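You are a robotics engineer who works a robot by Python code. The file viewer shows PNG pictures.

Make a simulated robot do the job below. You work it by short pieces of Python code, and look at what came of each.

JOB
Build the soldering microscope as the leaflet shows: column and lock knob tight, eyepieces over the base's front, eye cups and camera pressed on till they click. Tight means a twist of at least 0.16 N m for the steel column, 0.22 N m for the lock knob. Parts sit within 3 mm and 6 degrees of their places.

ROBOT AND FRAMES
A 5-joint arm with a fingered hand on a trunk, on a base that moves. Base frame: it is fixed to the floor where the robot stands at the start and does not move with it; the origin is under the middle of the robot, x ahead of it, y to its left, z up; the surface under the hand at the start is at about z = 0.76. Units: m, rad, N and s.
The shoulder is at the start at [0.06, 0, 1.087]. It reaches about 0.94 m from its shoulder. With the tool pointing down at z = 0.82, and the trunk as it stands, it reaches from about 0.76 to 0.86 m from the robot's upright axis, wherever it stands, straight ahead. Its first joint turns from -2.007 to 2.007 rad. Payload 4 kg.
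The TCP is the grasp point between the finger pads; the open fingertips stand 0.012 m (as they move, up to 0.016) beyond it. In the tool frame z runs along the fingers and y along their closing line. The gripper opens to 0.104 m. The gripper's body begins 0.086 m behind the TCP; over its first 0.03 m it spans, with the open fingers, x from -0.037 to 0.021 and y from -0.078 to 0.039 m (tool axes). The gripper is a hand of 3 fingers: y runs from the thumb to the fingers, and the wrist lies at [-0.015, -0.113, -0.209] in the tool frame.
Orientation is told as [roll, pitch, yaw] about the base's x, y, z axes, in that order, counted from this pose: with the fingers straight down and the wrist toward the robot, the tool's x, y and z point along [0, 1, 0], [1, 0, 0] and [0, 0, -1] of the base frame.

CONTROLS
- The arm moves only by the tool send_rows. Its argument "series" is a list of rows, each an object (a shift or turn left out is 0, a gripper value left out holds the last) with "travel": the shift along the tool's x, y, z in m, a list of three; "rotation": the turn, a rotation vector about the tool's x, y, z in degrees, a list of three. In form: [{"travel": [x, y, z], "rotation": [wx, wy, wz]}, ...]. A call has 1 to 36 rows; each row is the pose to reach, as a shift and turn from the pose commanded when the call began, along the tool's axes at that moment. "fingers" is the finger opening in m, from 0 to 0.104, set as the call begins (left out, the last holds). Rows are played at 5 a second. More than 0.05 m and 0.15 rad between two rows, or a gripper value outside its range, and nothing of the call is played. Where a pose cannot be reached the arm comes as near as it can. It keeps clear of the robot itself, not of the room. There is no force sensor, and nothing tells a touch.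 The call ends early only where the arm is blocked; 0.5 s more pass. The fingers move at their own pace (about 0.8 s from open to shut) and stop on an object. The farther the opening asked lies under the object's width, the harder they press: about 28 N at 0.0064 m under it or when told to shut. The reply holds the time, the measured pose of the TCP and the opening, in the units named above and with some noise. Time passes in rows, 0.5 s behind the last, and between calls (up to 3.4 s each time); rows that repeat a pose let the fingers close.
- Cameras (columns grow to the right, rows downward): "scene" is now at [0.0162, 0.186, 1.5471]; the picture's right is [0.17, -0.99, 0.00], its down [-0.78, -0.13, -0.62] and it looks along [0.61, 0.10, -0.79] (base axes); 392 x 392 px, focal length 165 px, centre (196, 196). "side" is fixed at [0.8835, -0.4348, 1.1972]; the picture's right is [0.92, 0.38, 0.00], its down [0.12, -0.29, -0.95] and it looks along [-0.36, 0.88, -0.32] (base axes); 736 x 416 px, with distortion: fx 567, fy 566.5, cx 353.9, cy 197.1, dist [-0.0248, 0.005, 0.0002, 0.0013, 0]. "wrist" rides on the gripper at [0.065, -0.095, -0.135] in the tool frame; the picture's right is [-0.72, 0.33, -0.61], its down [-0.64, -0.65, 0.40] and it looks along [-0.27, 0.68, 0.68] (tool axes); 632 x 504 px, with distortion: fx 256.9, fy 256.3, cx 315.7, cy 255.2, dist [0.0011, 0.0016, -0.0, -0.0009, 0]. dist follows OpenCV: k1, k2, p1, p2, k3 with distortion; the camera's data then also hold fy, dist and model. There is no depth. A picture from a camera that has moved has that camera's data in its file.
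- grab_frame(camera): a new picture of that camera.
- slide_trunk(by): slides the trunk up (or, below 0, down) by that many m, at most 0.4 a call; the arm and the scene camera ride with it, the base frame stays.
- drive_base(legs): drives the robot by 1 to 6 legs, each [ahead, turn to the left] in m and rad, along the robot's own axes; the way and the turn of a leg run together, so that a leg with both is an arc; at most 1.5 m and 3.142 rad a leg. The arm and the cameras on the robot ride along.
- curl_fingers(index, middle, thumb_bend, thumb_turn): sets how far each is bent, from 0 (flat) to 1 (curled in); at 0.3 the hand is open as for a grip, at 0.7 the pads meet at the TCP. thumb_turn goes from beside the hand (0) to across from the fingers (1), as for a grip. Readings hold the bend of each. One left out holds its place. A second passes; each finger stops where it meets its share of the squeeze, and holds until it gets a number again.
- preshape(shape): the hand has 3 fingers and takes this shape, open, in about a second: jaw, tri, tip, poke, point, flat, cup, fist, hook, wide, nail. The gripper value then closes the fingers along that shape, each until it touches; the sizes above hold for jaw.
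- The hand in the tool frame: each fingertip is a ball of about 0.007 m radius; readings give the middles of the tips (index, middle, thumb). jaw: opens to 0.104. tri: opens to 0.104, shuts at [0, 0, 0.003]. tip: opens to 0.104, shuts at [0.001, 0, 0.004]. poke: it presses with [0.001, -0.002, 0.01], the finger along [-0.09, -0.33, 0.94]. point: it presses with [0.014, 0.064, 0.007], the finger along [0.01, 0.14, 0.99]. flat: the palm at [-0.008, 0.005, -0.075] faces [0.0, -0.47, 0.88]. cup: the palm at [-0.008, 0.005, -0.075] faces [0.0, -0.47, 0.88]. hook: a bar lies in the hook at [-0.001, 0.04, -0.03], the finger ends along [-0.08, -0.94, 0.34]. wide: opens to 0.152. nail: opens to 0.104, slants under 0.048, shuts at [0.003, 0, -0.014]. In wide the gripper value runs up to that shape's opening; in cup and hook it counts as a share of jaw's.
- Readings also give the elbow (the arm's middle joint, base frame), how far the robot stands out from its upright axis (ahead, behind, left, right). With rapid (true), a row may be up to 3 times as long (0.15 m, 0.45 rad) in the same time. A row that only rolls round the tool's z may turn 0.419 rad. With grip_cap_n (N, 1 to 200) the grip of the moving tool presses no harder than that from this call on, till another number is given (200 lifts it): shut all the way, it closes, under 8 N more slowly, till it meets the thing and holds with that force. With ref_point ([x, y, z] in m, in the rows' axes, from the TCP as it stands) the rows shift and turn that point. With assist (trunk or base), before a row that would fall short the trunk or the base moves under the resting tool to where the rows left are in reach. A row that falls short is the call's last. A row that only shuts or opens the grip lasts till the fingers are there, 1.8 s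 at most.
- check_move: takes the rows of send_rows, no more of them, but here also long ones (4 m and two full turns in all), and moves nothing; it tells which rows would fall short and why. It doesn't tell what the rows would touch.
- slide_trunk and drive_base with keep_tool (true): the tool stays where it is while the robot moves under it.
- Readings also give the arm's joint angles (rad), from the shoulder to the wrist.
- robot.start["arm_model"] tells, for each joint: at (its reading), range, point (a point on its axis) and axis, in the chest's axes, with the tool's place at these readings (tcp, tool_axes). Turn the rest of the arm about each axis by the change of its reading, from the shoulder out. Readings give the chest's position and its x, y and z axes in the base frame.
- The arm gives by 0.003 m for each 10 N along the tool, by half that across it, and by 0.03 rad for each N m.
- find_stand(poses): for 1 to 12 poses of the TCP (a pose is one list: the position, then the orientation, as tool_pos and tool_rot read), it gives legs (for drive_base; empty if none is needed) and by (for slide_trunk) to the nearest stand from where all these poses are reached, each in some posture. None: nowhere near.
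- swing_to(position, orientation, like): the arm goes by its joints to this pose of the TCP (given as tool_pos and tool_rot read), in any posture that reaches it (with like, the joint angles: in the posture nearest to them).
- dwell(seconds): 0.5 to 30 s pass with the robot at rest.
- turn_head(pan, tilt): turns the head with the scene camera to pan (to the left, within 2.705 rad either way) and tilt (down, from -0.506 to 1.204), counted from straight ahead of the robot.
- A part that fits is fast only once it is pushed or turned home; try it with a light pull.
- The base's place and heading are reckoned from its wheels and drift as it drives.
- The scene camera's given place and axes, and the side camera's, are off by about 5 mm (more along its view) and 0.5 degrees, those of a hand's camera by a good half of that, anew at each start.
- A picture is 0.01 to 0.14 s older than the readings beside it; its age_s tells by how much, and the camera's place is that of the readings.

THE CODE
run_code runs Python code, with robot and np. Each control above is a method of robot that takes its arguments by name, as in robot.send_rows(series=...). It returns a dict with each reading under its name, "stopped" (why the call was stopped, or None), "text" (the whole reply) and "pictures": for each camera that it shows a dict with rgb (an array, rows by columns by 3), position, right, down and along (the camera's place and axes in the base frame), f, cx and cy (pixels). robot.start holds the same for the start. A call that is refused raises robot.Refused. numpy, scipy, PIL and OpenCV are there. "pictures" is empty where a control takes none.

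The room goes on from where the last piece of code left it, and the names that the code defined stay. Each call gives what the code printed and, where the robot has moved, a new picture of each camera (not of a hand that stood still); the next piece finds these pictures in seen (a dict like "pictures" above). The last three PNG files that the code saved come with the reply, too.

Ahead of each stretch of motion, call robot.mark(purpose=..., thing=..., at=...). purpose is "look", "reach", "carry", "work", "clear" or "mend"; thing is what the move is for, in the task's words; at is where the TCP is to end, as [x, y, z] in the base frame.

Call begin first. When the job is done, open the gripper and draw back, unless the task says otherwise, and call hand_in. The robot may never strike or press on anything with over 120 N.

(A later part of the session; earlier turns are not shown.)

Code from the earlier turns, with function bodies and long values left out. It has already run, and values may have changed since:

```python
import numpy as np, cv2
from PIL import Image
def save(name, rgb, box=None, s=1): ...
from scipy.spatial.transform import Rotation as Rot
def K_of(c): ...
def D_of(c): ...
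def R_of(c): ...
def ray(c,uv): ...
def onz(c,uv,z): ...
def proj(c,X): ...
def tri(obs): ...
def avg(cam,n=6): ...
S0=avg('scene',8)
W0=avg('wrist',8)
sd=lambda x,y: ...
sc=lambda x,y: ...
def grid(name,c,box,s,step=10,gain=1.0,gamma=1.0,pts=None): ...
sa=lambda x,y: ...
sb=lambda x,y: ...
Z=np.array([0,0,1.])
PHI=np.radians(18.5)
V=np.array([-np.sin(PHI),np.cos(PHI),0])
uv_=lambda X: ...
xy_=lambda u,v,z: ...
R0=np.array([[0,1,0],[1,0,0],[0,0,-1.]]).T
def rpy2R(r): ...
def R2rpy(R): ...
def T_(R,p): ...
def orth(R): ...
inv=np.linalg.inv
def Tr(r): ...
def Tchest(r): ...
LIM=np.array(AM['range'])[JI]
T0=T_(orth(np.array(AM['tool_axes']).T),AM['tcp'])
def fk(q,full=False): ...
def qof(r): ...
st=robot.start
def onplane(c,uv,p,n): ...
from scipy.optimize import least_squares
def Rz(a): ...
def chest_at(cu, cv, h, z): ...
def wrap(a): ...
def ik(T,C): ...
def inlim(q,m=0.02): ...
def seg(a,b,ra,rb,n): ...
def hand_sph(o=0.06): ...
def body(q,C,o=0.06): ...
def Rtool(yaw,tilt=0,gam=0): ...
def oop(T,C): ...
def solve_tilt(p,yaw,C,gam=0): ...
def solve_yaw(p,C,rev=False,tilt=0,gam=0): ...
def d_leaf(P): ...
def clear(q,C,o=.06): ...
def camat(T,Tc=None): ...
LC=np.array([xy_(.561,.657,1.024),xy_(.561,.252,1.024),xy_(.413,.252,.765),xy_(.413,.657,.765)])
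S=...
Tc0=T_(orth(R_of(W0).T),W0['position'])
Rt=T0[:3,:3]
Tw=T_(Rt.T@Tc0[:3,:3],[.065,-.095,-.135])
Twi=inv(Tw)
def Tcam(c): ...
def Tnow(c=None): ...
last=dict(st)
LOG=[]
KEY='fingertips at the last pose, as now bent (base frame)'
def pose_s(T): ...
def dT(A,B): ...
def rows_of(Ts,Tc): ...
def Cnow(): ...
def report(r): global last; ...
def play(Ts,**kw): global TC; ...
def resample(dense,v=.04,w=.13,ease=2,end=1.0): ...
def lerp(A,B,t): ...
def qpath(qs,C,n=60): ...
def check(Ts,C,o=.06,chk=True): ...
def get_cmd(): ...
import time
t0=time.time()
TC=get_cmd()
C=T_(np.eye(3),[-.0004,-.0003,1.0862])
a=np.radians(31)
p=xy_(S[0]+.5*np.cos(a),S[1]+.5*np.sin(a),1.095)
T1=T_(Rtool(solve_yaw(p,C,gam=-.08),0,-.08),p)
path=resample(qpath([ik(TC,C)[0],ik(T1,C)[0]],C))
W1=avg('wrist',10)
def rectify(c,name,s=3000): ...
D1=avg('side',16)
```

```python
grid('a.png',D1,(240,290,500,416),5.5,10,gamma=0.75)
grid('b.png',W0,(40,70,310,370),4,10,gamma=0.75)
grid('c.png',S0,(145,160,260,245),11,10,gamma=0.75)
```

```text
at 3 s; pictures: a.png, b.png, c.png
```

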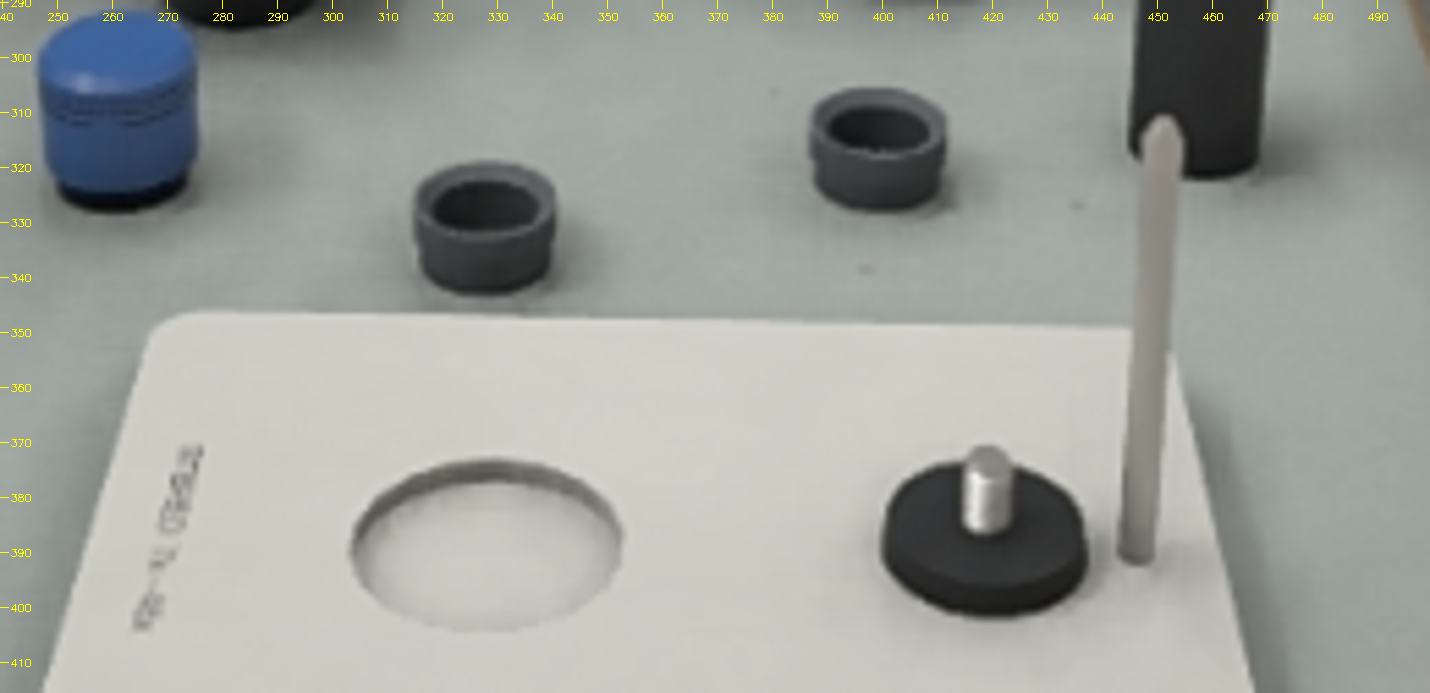

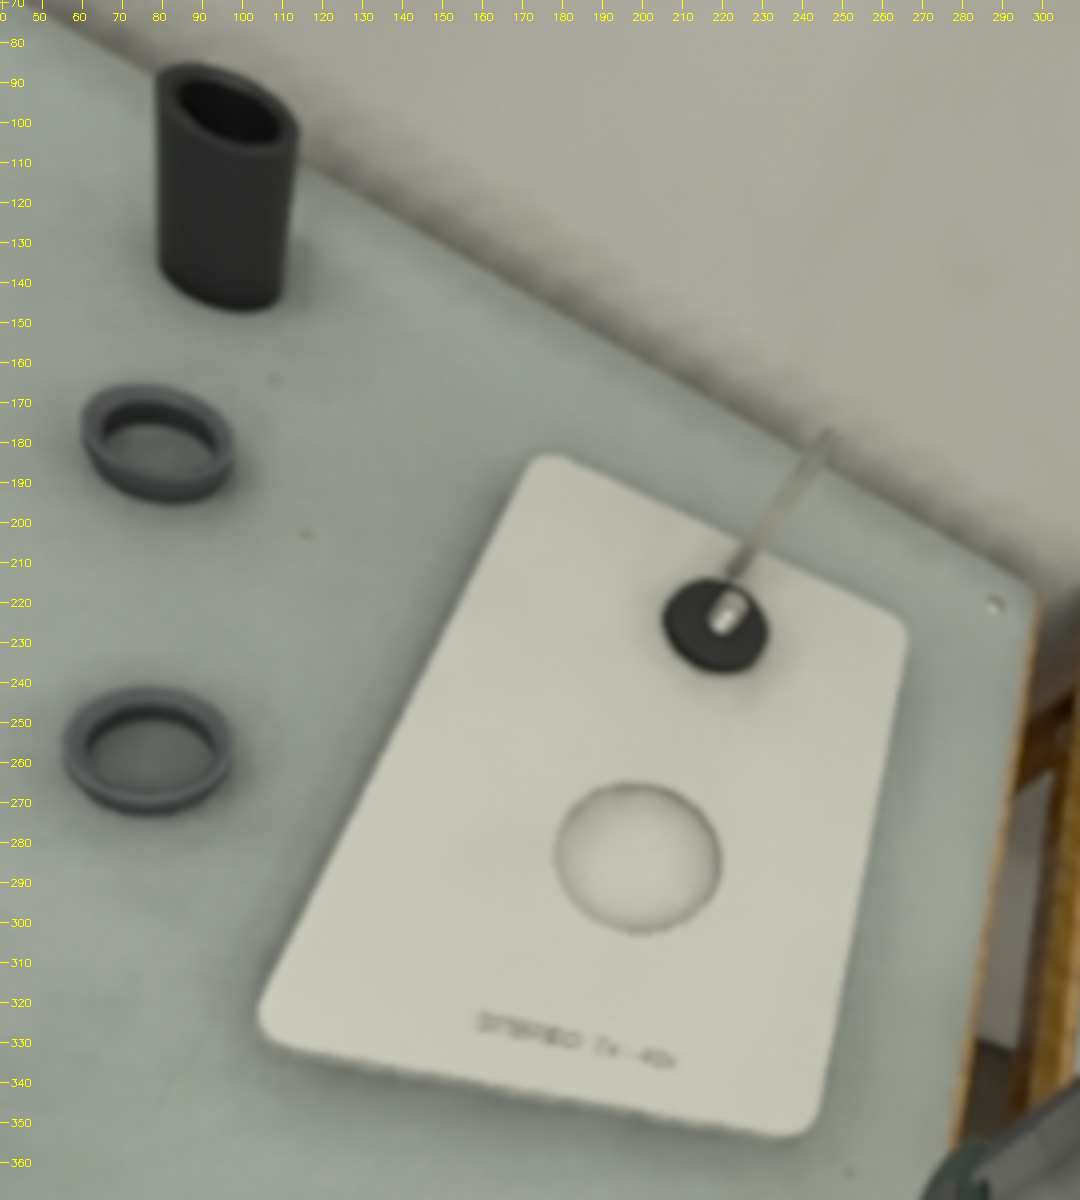

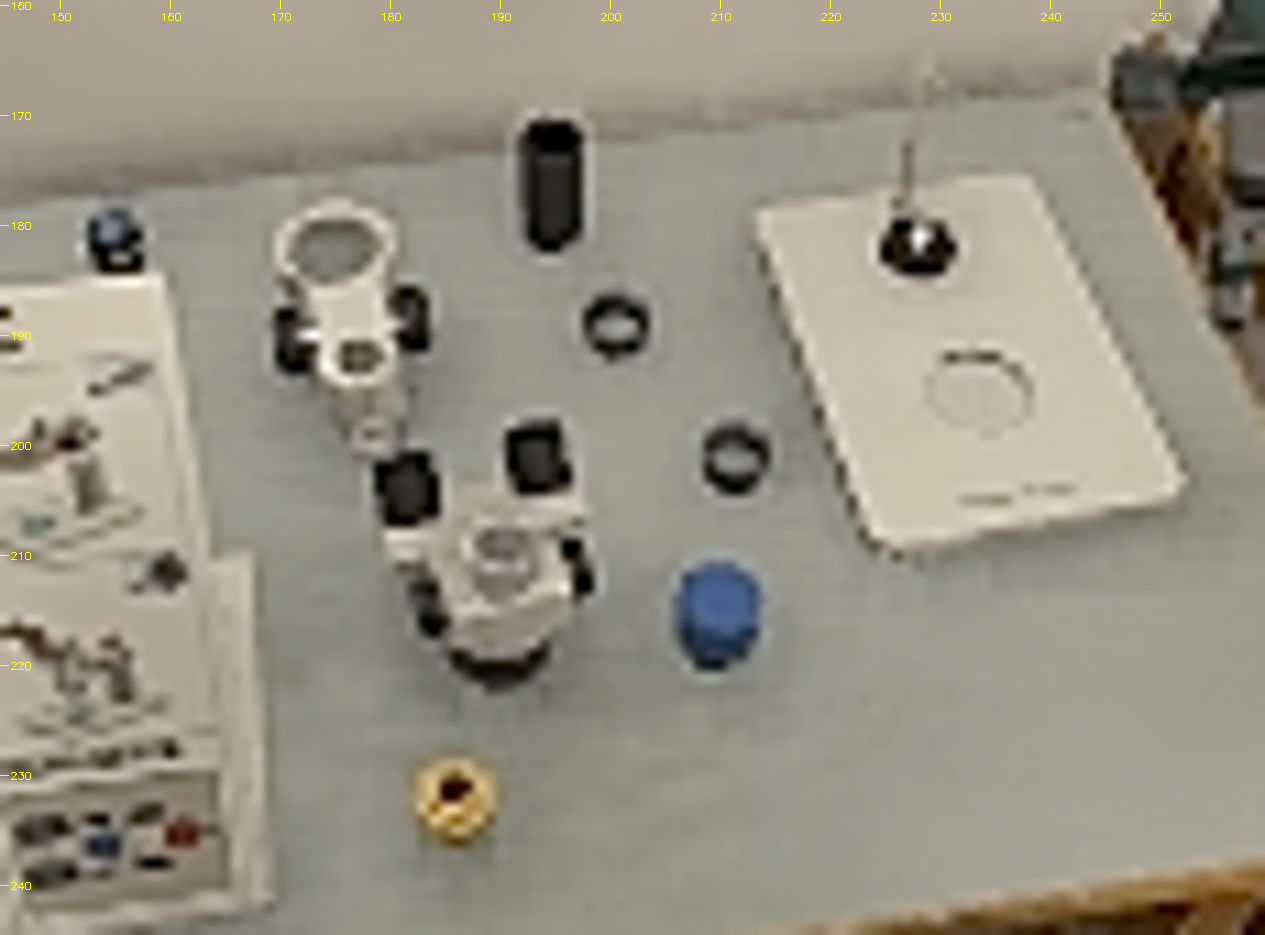

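```python
VIEWS={};OBS=[]
def addview(n,c,kind,stand): VIEWS[n]=dict(c=c,kind=kind,stand=stand)
def obs(n,x0,y0,s,sig=.5,**kw):
    for k,(x,y) in kw.items():
        OBS[:]=[o for o in OBS if not(o[0]==n and o[1]==k)];OBS.append((n,k,np.array([x0+(x+.5)/s-.5,y0+(y+.5)/s-.5]),sig))
addview('D',D1,'side',None);addview('W0',W0,'wrist',0);addview('W1',W1,'wrist',0);addview('S0',S0,'scene',0)
obs('D',240,290,5.5,cup1=(485,201),cup2=(878,122),stud=(988,460),studb=(986,521),rodb=(1136,553),rec=(487,546),sp1=(1077,205),sp2=(866,269),cam=(118,52))
obs('D',240,290,5.5,1,rod=(1165,119))
obs('D',340,165,7,sleeve=(840,750),bore=(297,623),eye=(163,732),ring=(715,720),ep2=(732,442))
obs('D',210,200,7,port=(435,160),gold=(164,395))
obs('W0',40,70,4,sleeve=(228,110),cup2=(158,434),cup1=(148,746),sp1=(274,379),sp2=(307,534),stud=(734,601),studb=(722,623),rodb=(735,572),rec=(638,858),screw=(995,604))
obs('W0',40,70,4,1,rod=(830,432))
obs('W1',130,290,4.4,gold=(130,740),port=(549,633),bore=(719,219),eye=(636,276),cup2=(876,490),cup1=(795,769),stud=(1142,828),studb=(1113,823),rodb=(1128,760),screw=(1291,880))
obs('W1',130,290,4.4,1,rod=(1322,771));obs('W1',0,0,1,1,ep2=(299,267))
obs('S0',145,160,11,.4,gold=(455,788),port=(503,543),bore=(360,355),eye=(372,432),ring=(335,243),ep2=(113,229),sleeve=(552,135),cup2=(617,319),cup1=(738,452),cam=(721,598),rec=(978,394),stud=(921,228))
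CAL=dict(wrist=np.zeros(6),side=np.zeros(6),scene=np.zeros(6));STAND={0:np.zeros(3)};STC={0:np.zeros(3)};PT={}
def E6(x): return T_(Rot.from_rotvec(x[3:]).as_matrix(),x[:3])
def Est(k,x=None):  # odometry frame -> world
    if k is None: return np.eye(4)
    x=STAND[k] if x is None else x;R=Rz(x[2]);c=STC[k];return T_(R,c-R@c+np.array([x[0],x[1],0]))
def withT(c,T):
    c=dict(c);c['position']=T[:3,3];c['right'],c['down'],c['along']=T[:3,0],T[:3,1],T[:3,2];return c
def cor(c,kind,stand): return withT(c,Est(stand)@Tcam(c)@E6(CAL[kind]))
def VW(n): v=VIEWS[n];return cor(v['c'],v['kind'],v['stand'])
CONS=[]
def BA(verbose=True):
    names=sorted({o[1] for o in OBS if sum(p[1]==o[1] for p in OBS)>1});ob=[o for o in OBS if o[1] in names]
    for k in names:
        if k not in PT: PT[k]=tri([(VW(o[0]),o[2]) for o in ob if o[1]==k])[0]
    sts=[k for k in STAND if k!=0]
    x0=np.r_[CAL['wrist'],CAL['side'],CAL['scene'],np.ravel([STAND[k] for k in sts]),np.ravel([PT[k] for k in names])]
    byv={n:[o for o in ob if o[0]==n] for n in VIEWS};byv={k:v for k,v in byv.items() if v}
    def f(x):
        CAL['wrist'],CAL['side'],CAL['scene']=x[:6],x[6:12],x[12:18]
        for i,k in enumerate(sts): STAND[k]=x[18+3*i:21+3*i]
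        for i,k in enumerate(names): PT[k]=x[18+3*len(sts)+3*i:][:3]
        r=[((proj(VW(n),[PT[o[1]] for o in v]).reshape(-1,2)-[o[2] for o in v])/np.array([o[3] for o in v])[:,None]).ravel() for n,v in byv.items()]
        r+=[x[:6]/np.r_[[.002]*3,[.004]*3],x[6:12]/np.r_[.004,.004,.007,[.007]*3],x[12:18]/np.r_[.004,.004,.007,[.007]*3]]
        r+=[STAND[k]/np.array([.02,.02,.03]) for k in sts]+[np.atleast_1d(c()) for c in CONS]
        return np.concatenate(r)
    s=least_squares(f,x0,x_scale=1e-3,loss='soft_l1',f_scale=2);r=f(s.x);sd_=np.sqrt(np.diag(inv(s.jac.T@s.jac)))
    i=0
    for n,v in byv.items():
        e=r[i:i+2*len(v)].reshape(-1,2)*np.array([o[3] for o in v])[:,None];i+=2*len(v)
        bad=[(o[1],np.round(x,1).tolist()) for o,x in zip(v,e) if np.linalg.norm(x)>2.2*o[3]]
        if verbose or bad: print(n,'rms %.2f'%np.sqrt((e**2).mean()),bad)
    for j,k in enumerate(CAL): print(k,np.round(CAL[k]*1000,1),'+-',np.round(sd_[6*j:6*j+6]*1000,1))
    for j,k in enumerate(sts): print('stand',k,np.round(STAND[k]*1000,1),'+-',np.round(sd_[18+3*j:21+3*j]*1000,1))
    if verbose:
        for j,k in enumerate(names): print(k,np.round(uv_(PT[k]),4),np.round(1000*sd_[18+3*len(sts)+3*j:][:3],1))
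CONS=[lambda:(PT['sp1'][2]-PT['sp2'][2])/.0003,lambda:(PT['cup1'][2]-PT['cup2'][2])/.0005,lambda:(PT['stud']-PT['studb'])[:2]/.0003,lambda:(PT['rod']-PT['rodb'])[:2]/.0005,lambda:(PT['rec'][2]-PT['rodb'][2])/.0007,lambda:(PT['screw'][2]-PT['sp1'][2])/.001]
BA()
```

```text
D rms 0.21 []
W0 rms 0.43 []
W1 rms 0.17 []
S0 rms 0.21 []
wrist [ 0.5  0.5  1.   0.1 -2.4 -0.7] +- [1.7 1.6 1.7 2.7 3.  1.9]
side [-1.  -2.1 -0.1  3.5 -1.4 -0.3] +- [3.  3.1 4.3 3.7 3.3 3.8]
scene [-1.4  0.8 -2.5 -5.2  2.5 -0.8] +- [3.3 3.4 4.2 3.8 3.7 4.4]
bore [0.6835 0.1862 0.808 ] [2.8 2.3 3. ]
cam [0.5128 0.0269 0.8017] [2.4 2.2 3. ]
cup1 [ 0.613  -0.0044  0.7803] [2.4 1.6 2.8]
cup2 [0.7122 0.0415 0.7803] [2.8 2.  2.8]
ep2 [0.7974 0.3139 0.8079] [3.4 3.4 3.3]
eye [0.6518 0.1835 0.7796] [2.7 2.2 3.1]
gold [0.4331 0.1656 0.8046] [1.7 1.6 3.2]
port [0.5098 0.132  0.88  ] [2.  1.6 2.7]
rec [ 0.6292 -0.1406  0.7802] [2.5 1.6 2.7]
ring [0.7853 0.1919 0.7833] [3.3 3.6 3.4]
rod [ 0.7661 -0.135   0.8833] [3.1 2.  2.6]
rodb [ 0.7661 -0.1353  0.781 ] [3.1 1.9 2.7]
screw [ 0.8435 -0.2697  0.7633] [4.3 2.4 3.1]
sleeve [0.7989 0.0648 0.8371] [3.2 2.4 2.7]
sp1 [0.7653 0.0329 0.7634] [3.1 2.3 3. ]
sp2 [ 0.7099 -0.0021  0.7634] [2.8 2.  3. ]
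stud [ 0.7342 -0.1365  0.8038] [3.  1.8 2.7]
studb [ 0.7342 -0.1365  0.7883] [3.  1.8 2.7]
at 3 s; pictures: none, as the robot has not moved
```

```python
h=np.radians(44)
for dd in (.315,.27):
  C1=chest_at(-.003+dd*np.cos(h),dd*np.sin(h),h,1.27);print('S',uv_((C1@np.array([.06,0,0,1]))[:3]))
  tg=dict(col=(.645,.348,.872,.045),red=(.717,.535,.773,.055),plate=(.779,.425,.772,.07),ep1=(.71,.335,.797,.05),ep2=(.797,.314,.797,.05),sleeve=(.799,.065,.825,.06),arm=(.7025,.187,.795,.1),port=(.51,.132,.872,.045),stud=(.734,-.137,.9,.05),rec=(.629,-.14,.785,.07))
  for n,(u,v,zz,o) in tg.items():
    p=xy_(u,v,zz);out=[]
    for rev,tl,gm in ((0,0,0),(0,0,.1),(1,.12,0),(1,-.12,0),(1,-.12,.1),(1,.12,.1)):
        y=solve_yaw(p,C1,rev,tl,gm);T=T_(Rtool(y,tl,gm),p);q,e=ik(T,C1)
        if inlim(q): out.append('%d/%.2f/%.1f y%.0f:L%.0f,W%.0f'%(rev,tl,gm,np.degrees(y),*(1000*np.array(clear(q,C1,o)))))
    print('  ',n,*out,sep=' | ')
Dv=VW('D')
for px in [(470,150),(463,185),(490,290),(540,410)]: print(px,uv_(onz(Dv,px,.763)))
print('wall corner',[uv_(onplane(Dv,(439,y),xy_(0,v,0),V)) for y in (10,) for v in (2,3,4,5)])
```

```text
S [0.2668 0.2605 1.27  ]
   | col | 0/0.00/0.0 y11:L-35,W185 | 0/0.00/0.1 y11:L-22,W180 | 1/0.12/0.0 y187:L53,W74 | 1/-0.12/0.0 y203:L52,W74 | 1/-0.12/0.1 y204:L48,W94 | 1/0.12/0.1 y186:L48,W94
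   | red | 0/0.00/0.0 y30:L-0,W111 | 0/0.00/0.1 y30:L17,W107 | 1/-0.12/0.1 y223:L67,W28 | 1/0.12/0.1 y203:L54,W41
   | plate | 0/0.00/0.0 y16:L43,W44 | 0/0.00/0.1 y16:L61,W40 | 1/-0.12/0.1 y209:L78,W-38 | 1/0.12/0.1 y190:L55,W-36
   | ep1 | 0/0.00/0.0 y8:L-16,W119 | 0/0.00/0.1 y8:L2,W115 | 1/0.12/0.0 y183:L87,W6 | 1/-0.12/0.0 y200:L88,W6 | 1/-0.12/0.1 y201:L84,W27 | 1/0.12/0.1 y182:L83,W26
   | ep2 | 0/0.00/0.0 y4:L59,W32 | 0/0.00/0.1 y4:L79,W28 | 1/-0.12/0.1 y197:L124,W-61 | 1/0.12/0.1 y178:L114,W-64
   | sleeve | 0/0.00/0.0 y-22:L140,W29 | 0/0.00/0.1 y-22:L157,W25 | 1/-0.12/0.1 y171:L112,W-62
   | arm | 0/0.00/0.0 y-12:L8,W114 | 0/0.00/0.1 y-12:L21,W110 | 1/0.12/0.0 y164:L136,W4 | 1/-0.12/0.0 y180:L139,W11 | 1/-0.12/0.1 y182:L140,W32 | 1/0.12/0.1 y163:L132,W24
   | port | 1/0.12/0.0 y148:L70,W199 | 1/-0.12/0.0 y163:L89,W211 | 1/-0.12/0.1 y164:L89,W231 | 1/0.12/0.1 y146:L67,W218
   | stud | 0/0.00/0.0 y-42:L278,W102 | 0/0.00/0.1 y-42:L293,W99
   | rec | 0/0.00/0.0 y-49:L246,W207 | 0/0.00/0.1 y-49:L259,W204 | 1/-0.12/0.1 y143:L215,W130 | 1/0.12/0.1 y124:L199,W113
S [0.2344 0.2292 1.27  ]
   | col | 0/0.00/0.0 y14:L-34,W184 | 0/0.00/0.1 y14:L-20,W180 | 1/0.12/0.0 y190:L52,W77 | 1/-0.12/0.0 y206:L53,W76 | 1/-0.12/0.1 y207:L48,W96 | 1/0.12/0.1 y189:L47,W97
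   | red | 0/0.00/0.0 y31:L-3,W111 | 0/0.00/0.1 y31:L13,W108
   | plate | 0/0.00/0.0 y18:L35,W44 | 0/0.00/0.1 y18:L53,W40
   | ep1 | 0/0.00/0.0 y11:L-14,W118 | 0/0.00/0.1 y11:L4,W115 | 1/0.12/0.0 y186:L86,W8 | 1/-0.12/0.0 y202:L88,W8 | 1/-0.12/0.1 y204:L85,W29 | 1/0.12/0.1 y185:L82,W28
   | ep2 | 0/0.00/0.0 y7:L56,W32 | 0/0.00/0.1 y7:L75,W28
   | sleeve | 0/0.00/0.0 y-18:L144,W28 | 0/0.00/0.1 y-18:L158,W25
   | arm | 0/0.00/0.0 y-7:L16,W114 | 0/0.00/0.1 y-7:L27,W110 | 1/0.12/0.0 y168:L115,W5 | 1/-0.12/0.0 y185:L121,W10 | 1/-0.12/0.1 y186:L126,W32 | 1/0.12/0.1 y167:L121,W25
   | port | 1/0.12/0.0 y156:L73,W197 | 1/-0.12/0.0 y171:L86,W206 | 1/-0.12/0.1 y172:L82,W227 | 1/0.12/0.1 y155:L66,W216
   | stud | 0/0.00/0.0 y-38:L285,W100 | 0/0.00/0.1 y-38:L299,W97
   | rec | 0/0.00/0.0 y-45:L256,W204 | 0/0.00/0.1 y-45:L267,W202 | 1/-0.12/0.1 y148:L232,W125 | 1/0.12/0.1 y129:L214,W109
(470, 150) [0.9485 1.1359 0.763 ]
(463, 185) [0.8824 0.7413 0.763 ]
(490, 290) [0.8617 0.1538 0.763 ]
(540, 410) [ 0.8735 -0.1401  0.763 ]
wall corner [array([0.889 , 2.    , 1.1988]), array([0.9596, 3.    , 1.1986]), array([1.0302, 4.    , 1.1985]), array([1.1009, 5.    , 1.1983])]
at 3 s; pictures: none, as the robot has not moved
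```

```python
robot.mark(purpose='reach',thing='stage plate',at=xy_(.779,.425,.772).tolist())
r=robot.slide_trunk(by=0.185,keep_tool=True);report(r)
r=robot.drive_base(legs=[[0,float(np.radians(62.5))]],keep_tool=True);report(r);print(r['robot x, y, heading'],r['stands out'],r['chest axes'])
TC=get_cmd();print(pose_s(TC))
```

```text
t 6.3 stopped None | meas uvz [0.4835 0.237  1.0925] rpy [ 0.  -4.6 29.2] open 0.1035 bend [0.3, 0.3, 0.3, 0.97] q [-0.834  0.356  2.243 -0.183  0.002] chest [0.0003, 0.0003, 1.2709]
t 9.0 stopped None | meas uvz [0.4847 0.2348 1.0933] rpy [-0.4 -4.6 28.4] open 0.1035 bend [0.3, 0.3, 0.3, 0.97] q [-0.616  0.337  2.269 -0.192 -0.012] chest [0.0003, 0.0003, 1.2708]
  >> cut short: leg 1
[0.0003, 0.0023, 0.191] [0.522, 0.286, 0.346, 0.326] [[0.9817, 0.1906, 0.0], [-0.1906, 0.9817, -0.0001], [0.0, 0.0001, 1.0]]
uvz [0.4864 0.234  1.0936] rpy [-0.4 -4.7 28.3]
at 9 s; pictures: scene, wrist, side
```

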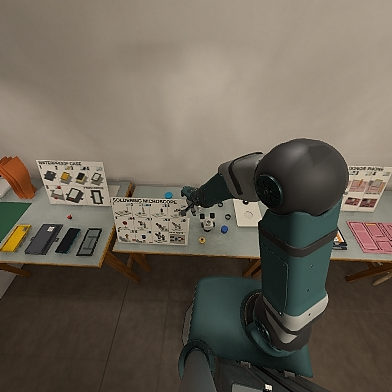

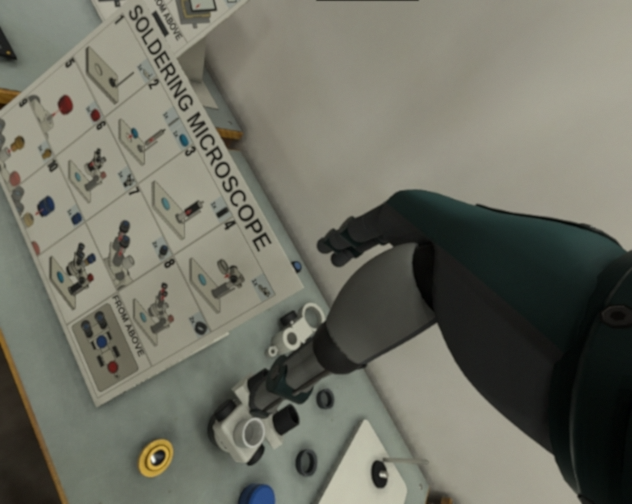

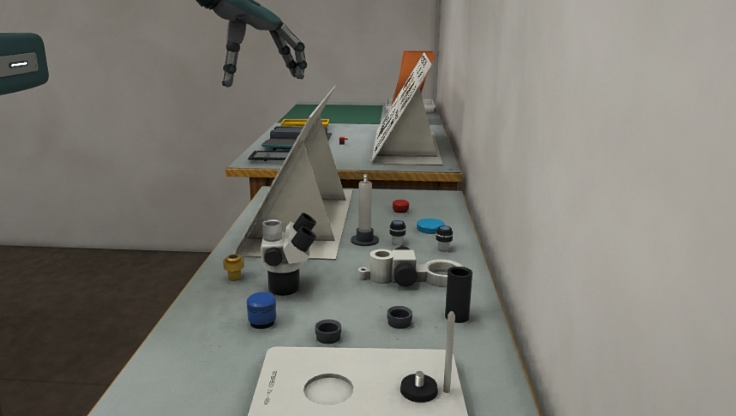

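```python
hd=np.radians(62.5)-last['robot x, y, heading'][2]
r=robot.drive_base(legs=[[0,float(hd)],[0.315,0]]);report(r);print(r['robot x, y, heading'],r['stands out'],r['chest axes'])
TC=get_cmd();print(pose_s(TC))
W2=avg('wrist',8);S2=avg('scene',6)
grid('a.png',S2,(0,0,392,392),3,20,gamma=.7)
```

```text
t 13.6 stopped None | meas uvz [0.3464 0.7453 1.0931] rpy [-0.4 -4.6 79.9] open 0.1035 bend [0.3, 0.3, 0.3, 0.97] q [-0.618  0.337  2.269 -0.192 -0.01 ] chest [0.1475, 0.2806, 1.2715]
[0.1474, 0.2814, 1.093] [0.521, 0.286, 0.346, 0.326] [[0.4619, 0.8869, 0.0008], [-0.8869, 0.4619, -0.0002], [-0.0005, -0.0006, 1.0]]
uvz [0.3485 0.7461 1.0936] rpy [-0.4 -4.6 79.8]
at 14 s; pictures: scene, wrist, side, a.png
```

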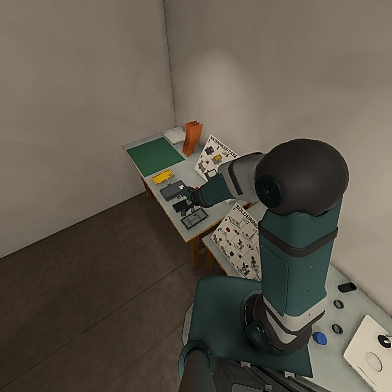

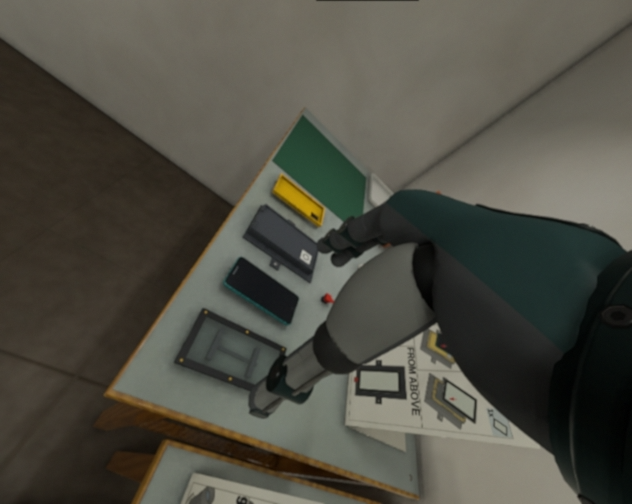

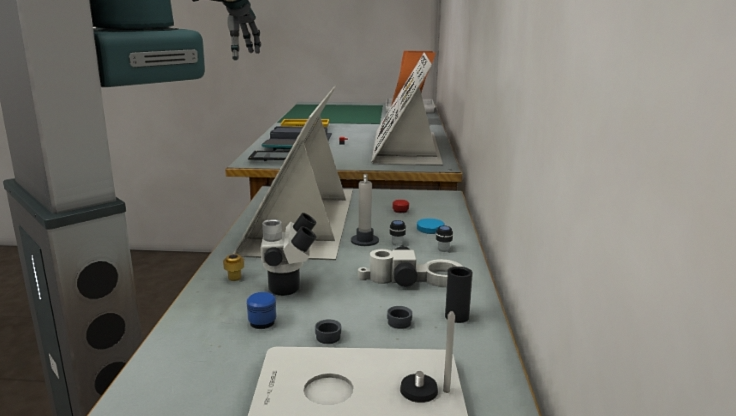

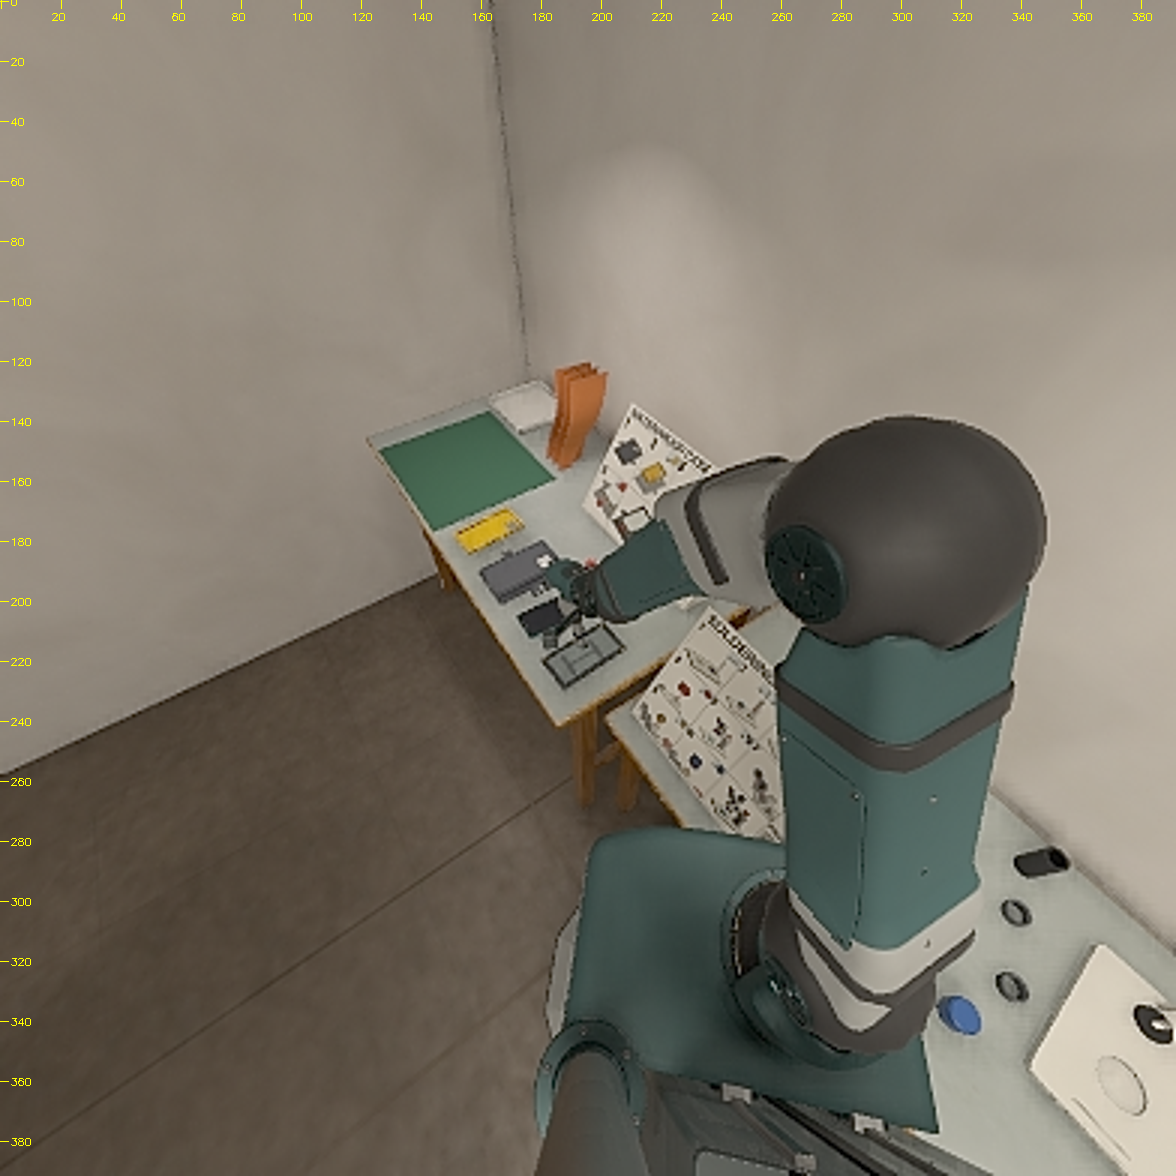

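```python
from scipy.interpolate import CubicSpline,PchipInterpolator
STAND[1]=np.zeros(3);STC[1]=np.array([.147,.281,0]);CUR=1;NLOG=len(LOG)-1
def Cest():
    L=[l for l in LOG[NLOG:] if 'chest position' in l];p=np.mean([l['chest position'] for l in L],0);p[2]=np.mean([l['chest position'][2] for l in L if abs(l['chest position'][2]-L[-1]['chest position'][2])<.003])
    return T_(orth(np.mean([l['chest axes'] for l in L],0).T),p)
def chaikin(P,n=4):
    P=np.array(P,float)
    for _ in range(n):
        Q=[P[0]]
        for a,b in zip(P,P[1:]): Q+=[.75*a+.25*b,.25*a+.75*b]
        P=np.array(Q+[P[-1]])
    return P
def jpath(Ts,C,n=4):
    qs=[T if np.shape(T)==(5,) else ik(T,C)[0] for T in Ts];Q=chaikin(qs,n)
    return qpath(list(Q),C,4)
def down(p,C,rev=0,tl=0,gm=0): return T_(Rtool(solve_yaw(p,C,rev,tl,gm),tl,gm),p)
C=Cest()
X,e=tri([(VW('D'),(439,10)),(cor(S2,'scene',1),(167.5,48))]);print('corner',uv_(X),e)
a=onz(cor(S2,'scene',1),(1,257.5),0);b=onz(cor(S2,'scene',1),(145,192),0);print(uv_(a),uv_(b),np.degrees(np.arctan2(*uv_(b-a)[[1,0]])))
pA=xy_(.70,.53,1.11);pB=xy_(.765,.43,1.04);pC=xy_(.772,.425,.90)
path=resample(jpath([TC,down(pA,C),down(pB,C),down(pC,C)],C));check(path,C,.104)
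print(np.round([uv_(T[:3,3]) for T in path],3).tolist())
```

```text
corner [0.9291 1.9296 1.3034] [array([ 11.6, -25.4]), array([-3.1, 16.9])]
[-1.1829  1.9817 -0.    ] [0.3917 1.9024 0.    ] -2.885147006910199
rows 20 leaflet 0.067 wall 0.039 oop 0.0002 limit 0.30 q4min 1.98
every row is in reach
[[0.361, 0.744, 1.094], [0.387, 0.74, 1.095], [0.424, 0.731, 1.096], [0.46, 0.719, 1.098], [0.496, 0.705, 1.099], [0.53, 0.687, 1.101], [0.562, 0.667, 1.102], [0.594, 0.645, 1.103], [0.623, 0.62, 1.103], [0.651, 0.594, 1.102], [0.676, 0.566, 1.1], [0.7, 0.536, 1.095], [0.722, 0.505, 1.087], [0.741, 0.476, 1.071], [0.757, 0.452, 1.046], [0.768, 0.436, 1.014], [0.774, 0.429, 0.976], [0.775, 0.428, 0.938], [0.773, 0.426, 0.913], [0.772, 0.425, 0.9]]
at 14 s; pictures: scene, wrist, side
```

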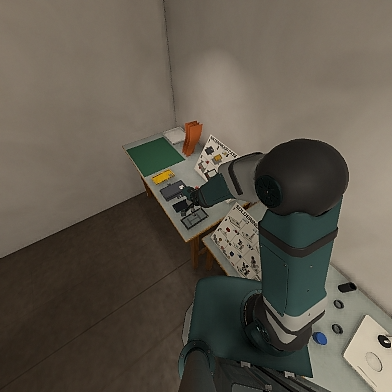

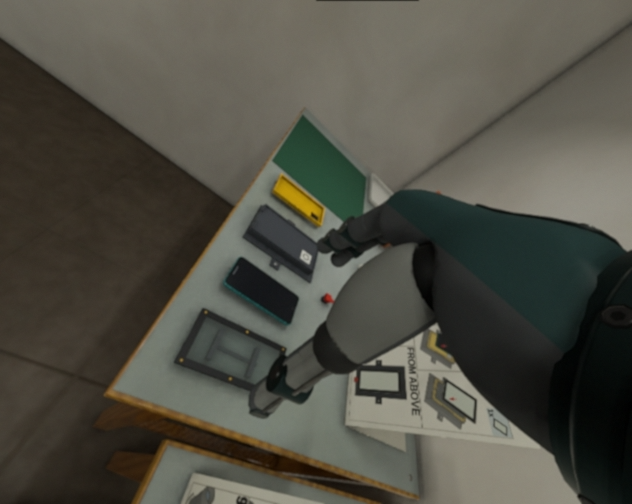

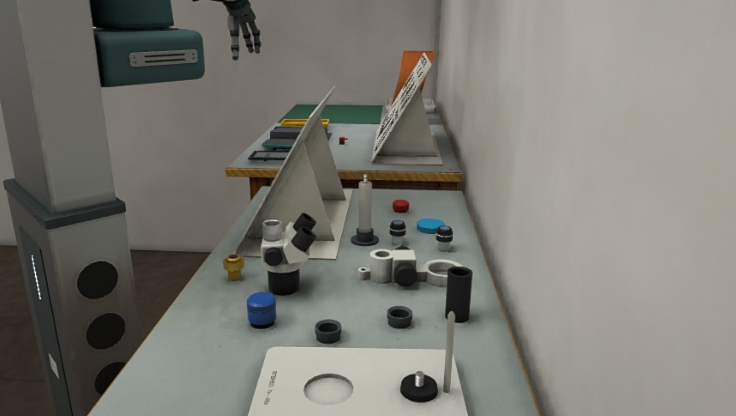

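```python
r=robot.turn_head(pan=-0.95,tilt=0.95);report(r)
robot.mark(purpose='reach',thing='stage plate',at=xy_(.779,.425,.772).tolist())
play(path,fingers=0.08)
W3=avg('wrist',8);S3=avg('scene',6);D3=avg('side',6)
grid('a.png',W3,(0,0,632,504),2,20,gamma=.75)
```

```text
t 15.4 stopped None | meas uvz [0.3479 0.7457 1.0932] rpy [-0.3 -4.7 79.9] open 0.1035 bend [0.3, 0.3, 0.3, 0.97] q [-0.616  0.337  2.269 -0.192 -0.01 ] chest [0.1476, 0.2804, 1.2703]
t 19.8 stopped None | meas uvz [0.7705 0.4235 0.8993] rpy [ 0.  -0.  16.8] open 0.08 bend [0.39, 0.39, 0.4, 0.99] q [ 0.48   0.923  1.983 -0.41  -0.005] chest [0.1477, 0.2804, 1.2703]
   cmd uvz [0.7719 0.4251 0.9001] rpy [ 0.  -0.  16.5] | cmd-want mm 0.3 mrad 0.3 | meas-cmd uvz mm [-1.4 -1.6 -0.7] rot mrad [-0.1 -0.2  4.2]
at 20 s; pictures: scene, wrist, side, a.png
```

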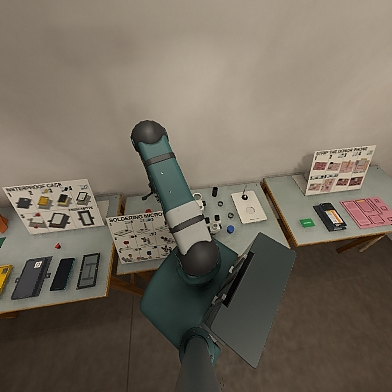

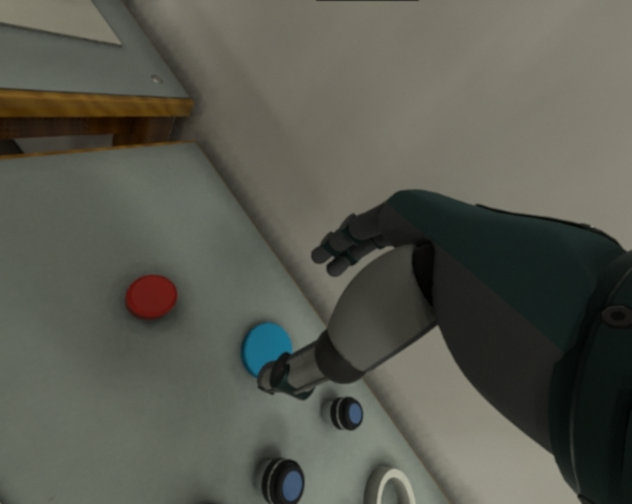

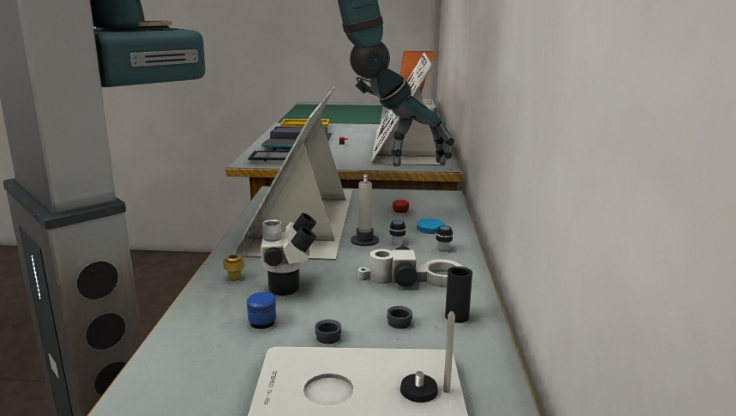

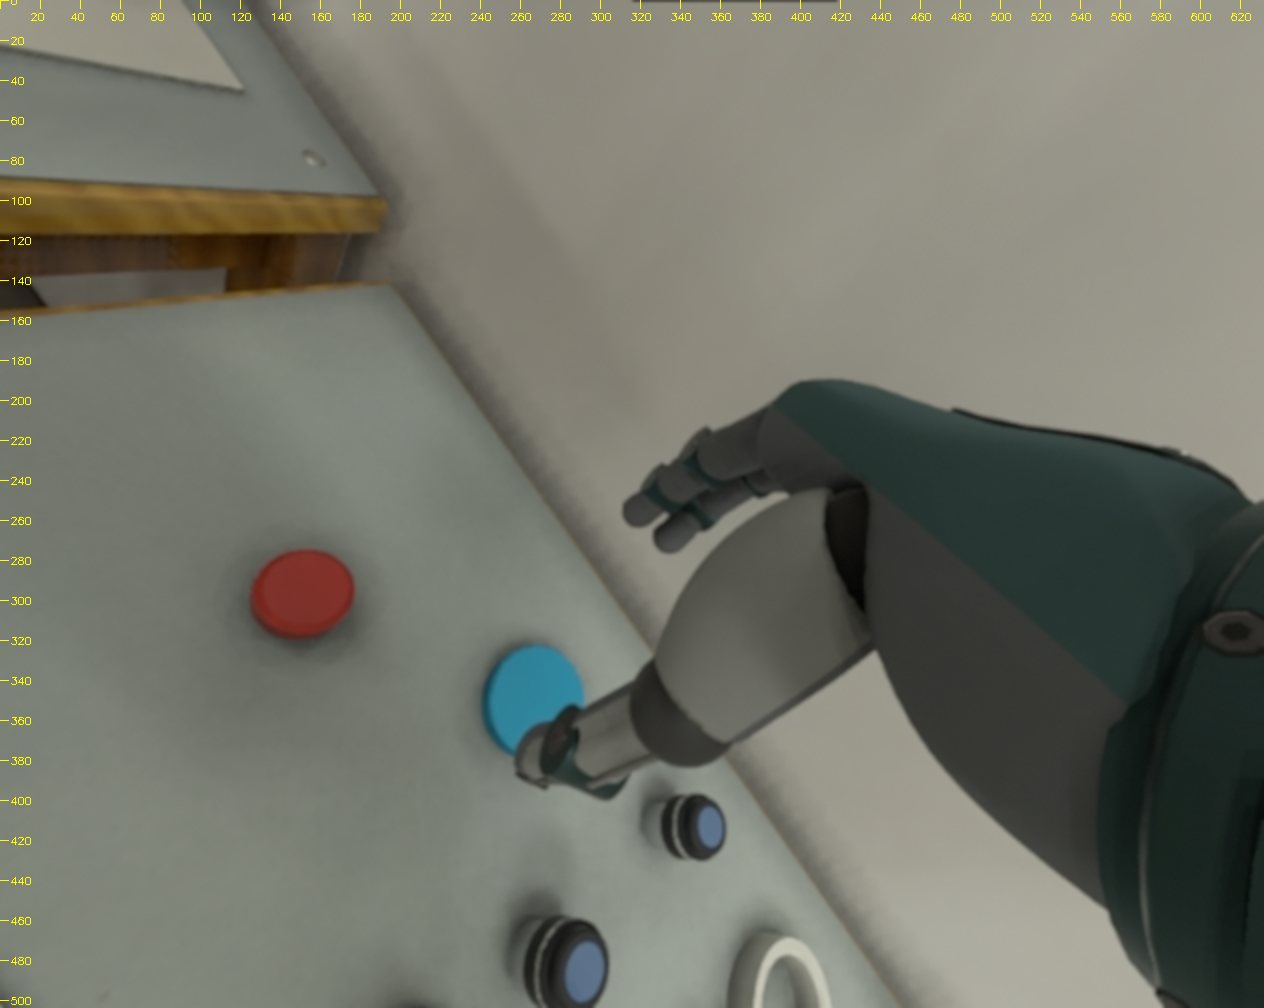

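```python
addview('W3',W3,'wrist',1);addview('S3',S3,'scene',1);addview('D3',D3,'side',None)
def circ(c,r,ax=Z,n=60,a0=0,a1=2*np.pi):
    ax=np.array(ax)/np.linalg.norm(ax);e1=np.cross(V,ax);e1/=np.linalg.norm(e1);e2=np.cross(ax,e1);t=np.linspace(a0,a1,n)
    return np.array(c)+r*(np.cos(t)[:,None]*e1+np.sin(t)[:,None]*e2)
def sph_pts(c,P,r):
    out=[]
    for p,x in zip(P,r): out.append(proj(c,circ(p,x,p-c['position'],30)))
    return np.vstack(out)
Tm=Tnow();q,_=ik(Tm,C);P,r_=body(q,C,.08);Dv=VW('D')
tips=np.array(last['fingertips'])@Tm[:3,:3].T+Tm[:3,3]
grid('a.png',D3,(320,0,480,180),6,10,gamma=.6,pts=[(sph_pts(Dv,P,r_),(255,0,0)),(proj(Dv,tips),(0,255,0))])
Wv=VW('W3')
grid('b.png',W3,(110,220,430,504),4,10,gamma=.7,pts=[(sph_pts(Wv,tips,[.007]*3),(0,255,0)),(proj(Wv,[PT['ep2'],PT['ring']]),(255,255,0))])
Sv=VW('S3')
grid('c.png',S3,(190,170,280,245),12,10,gamma=.75,pts=[(proj(Sv,list(PT.values())),(255,0,0))])
```

```text
at 20 s; pictures: a.png, b.png, c.png
```

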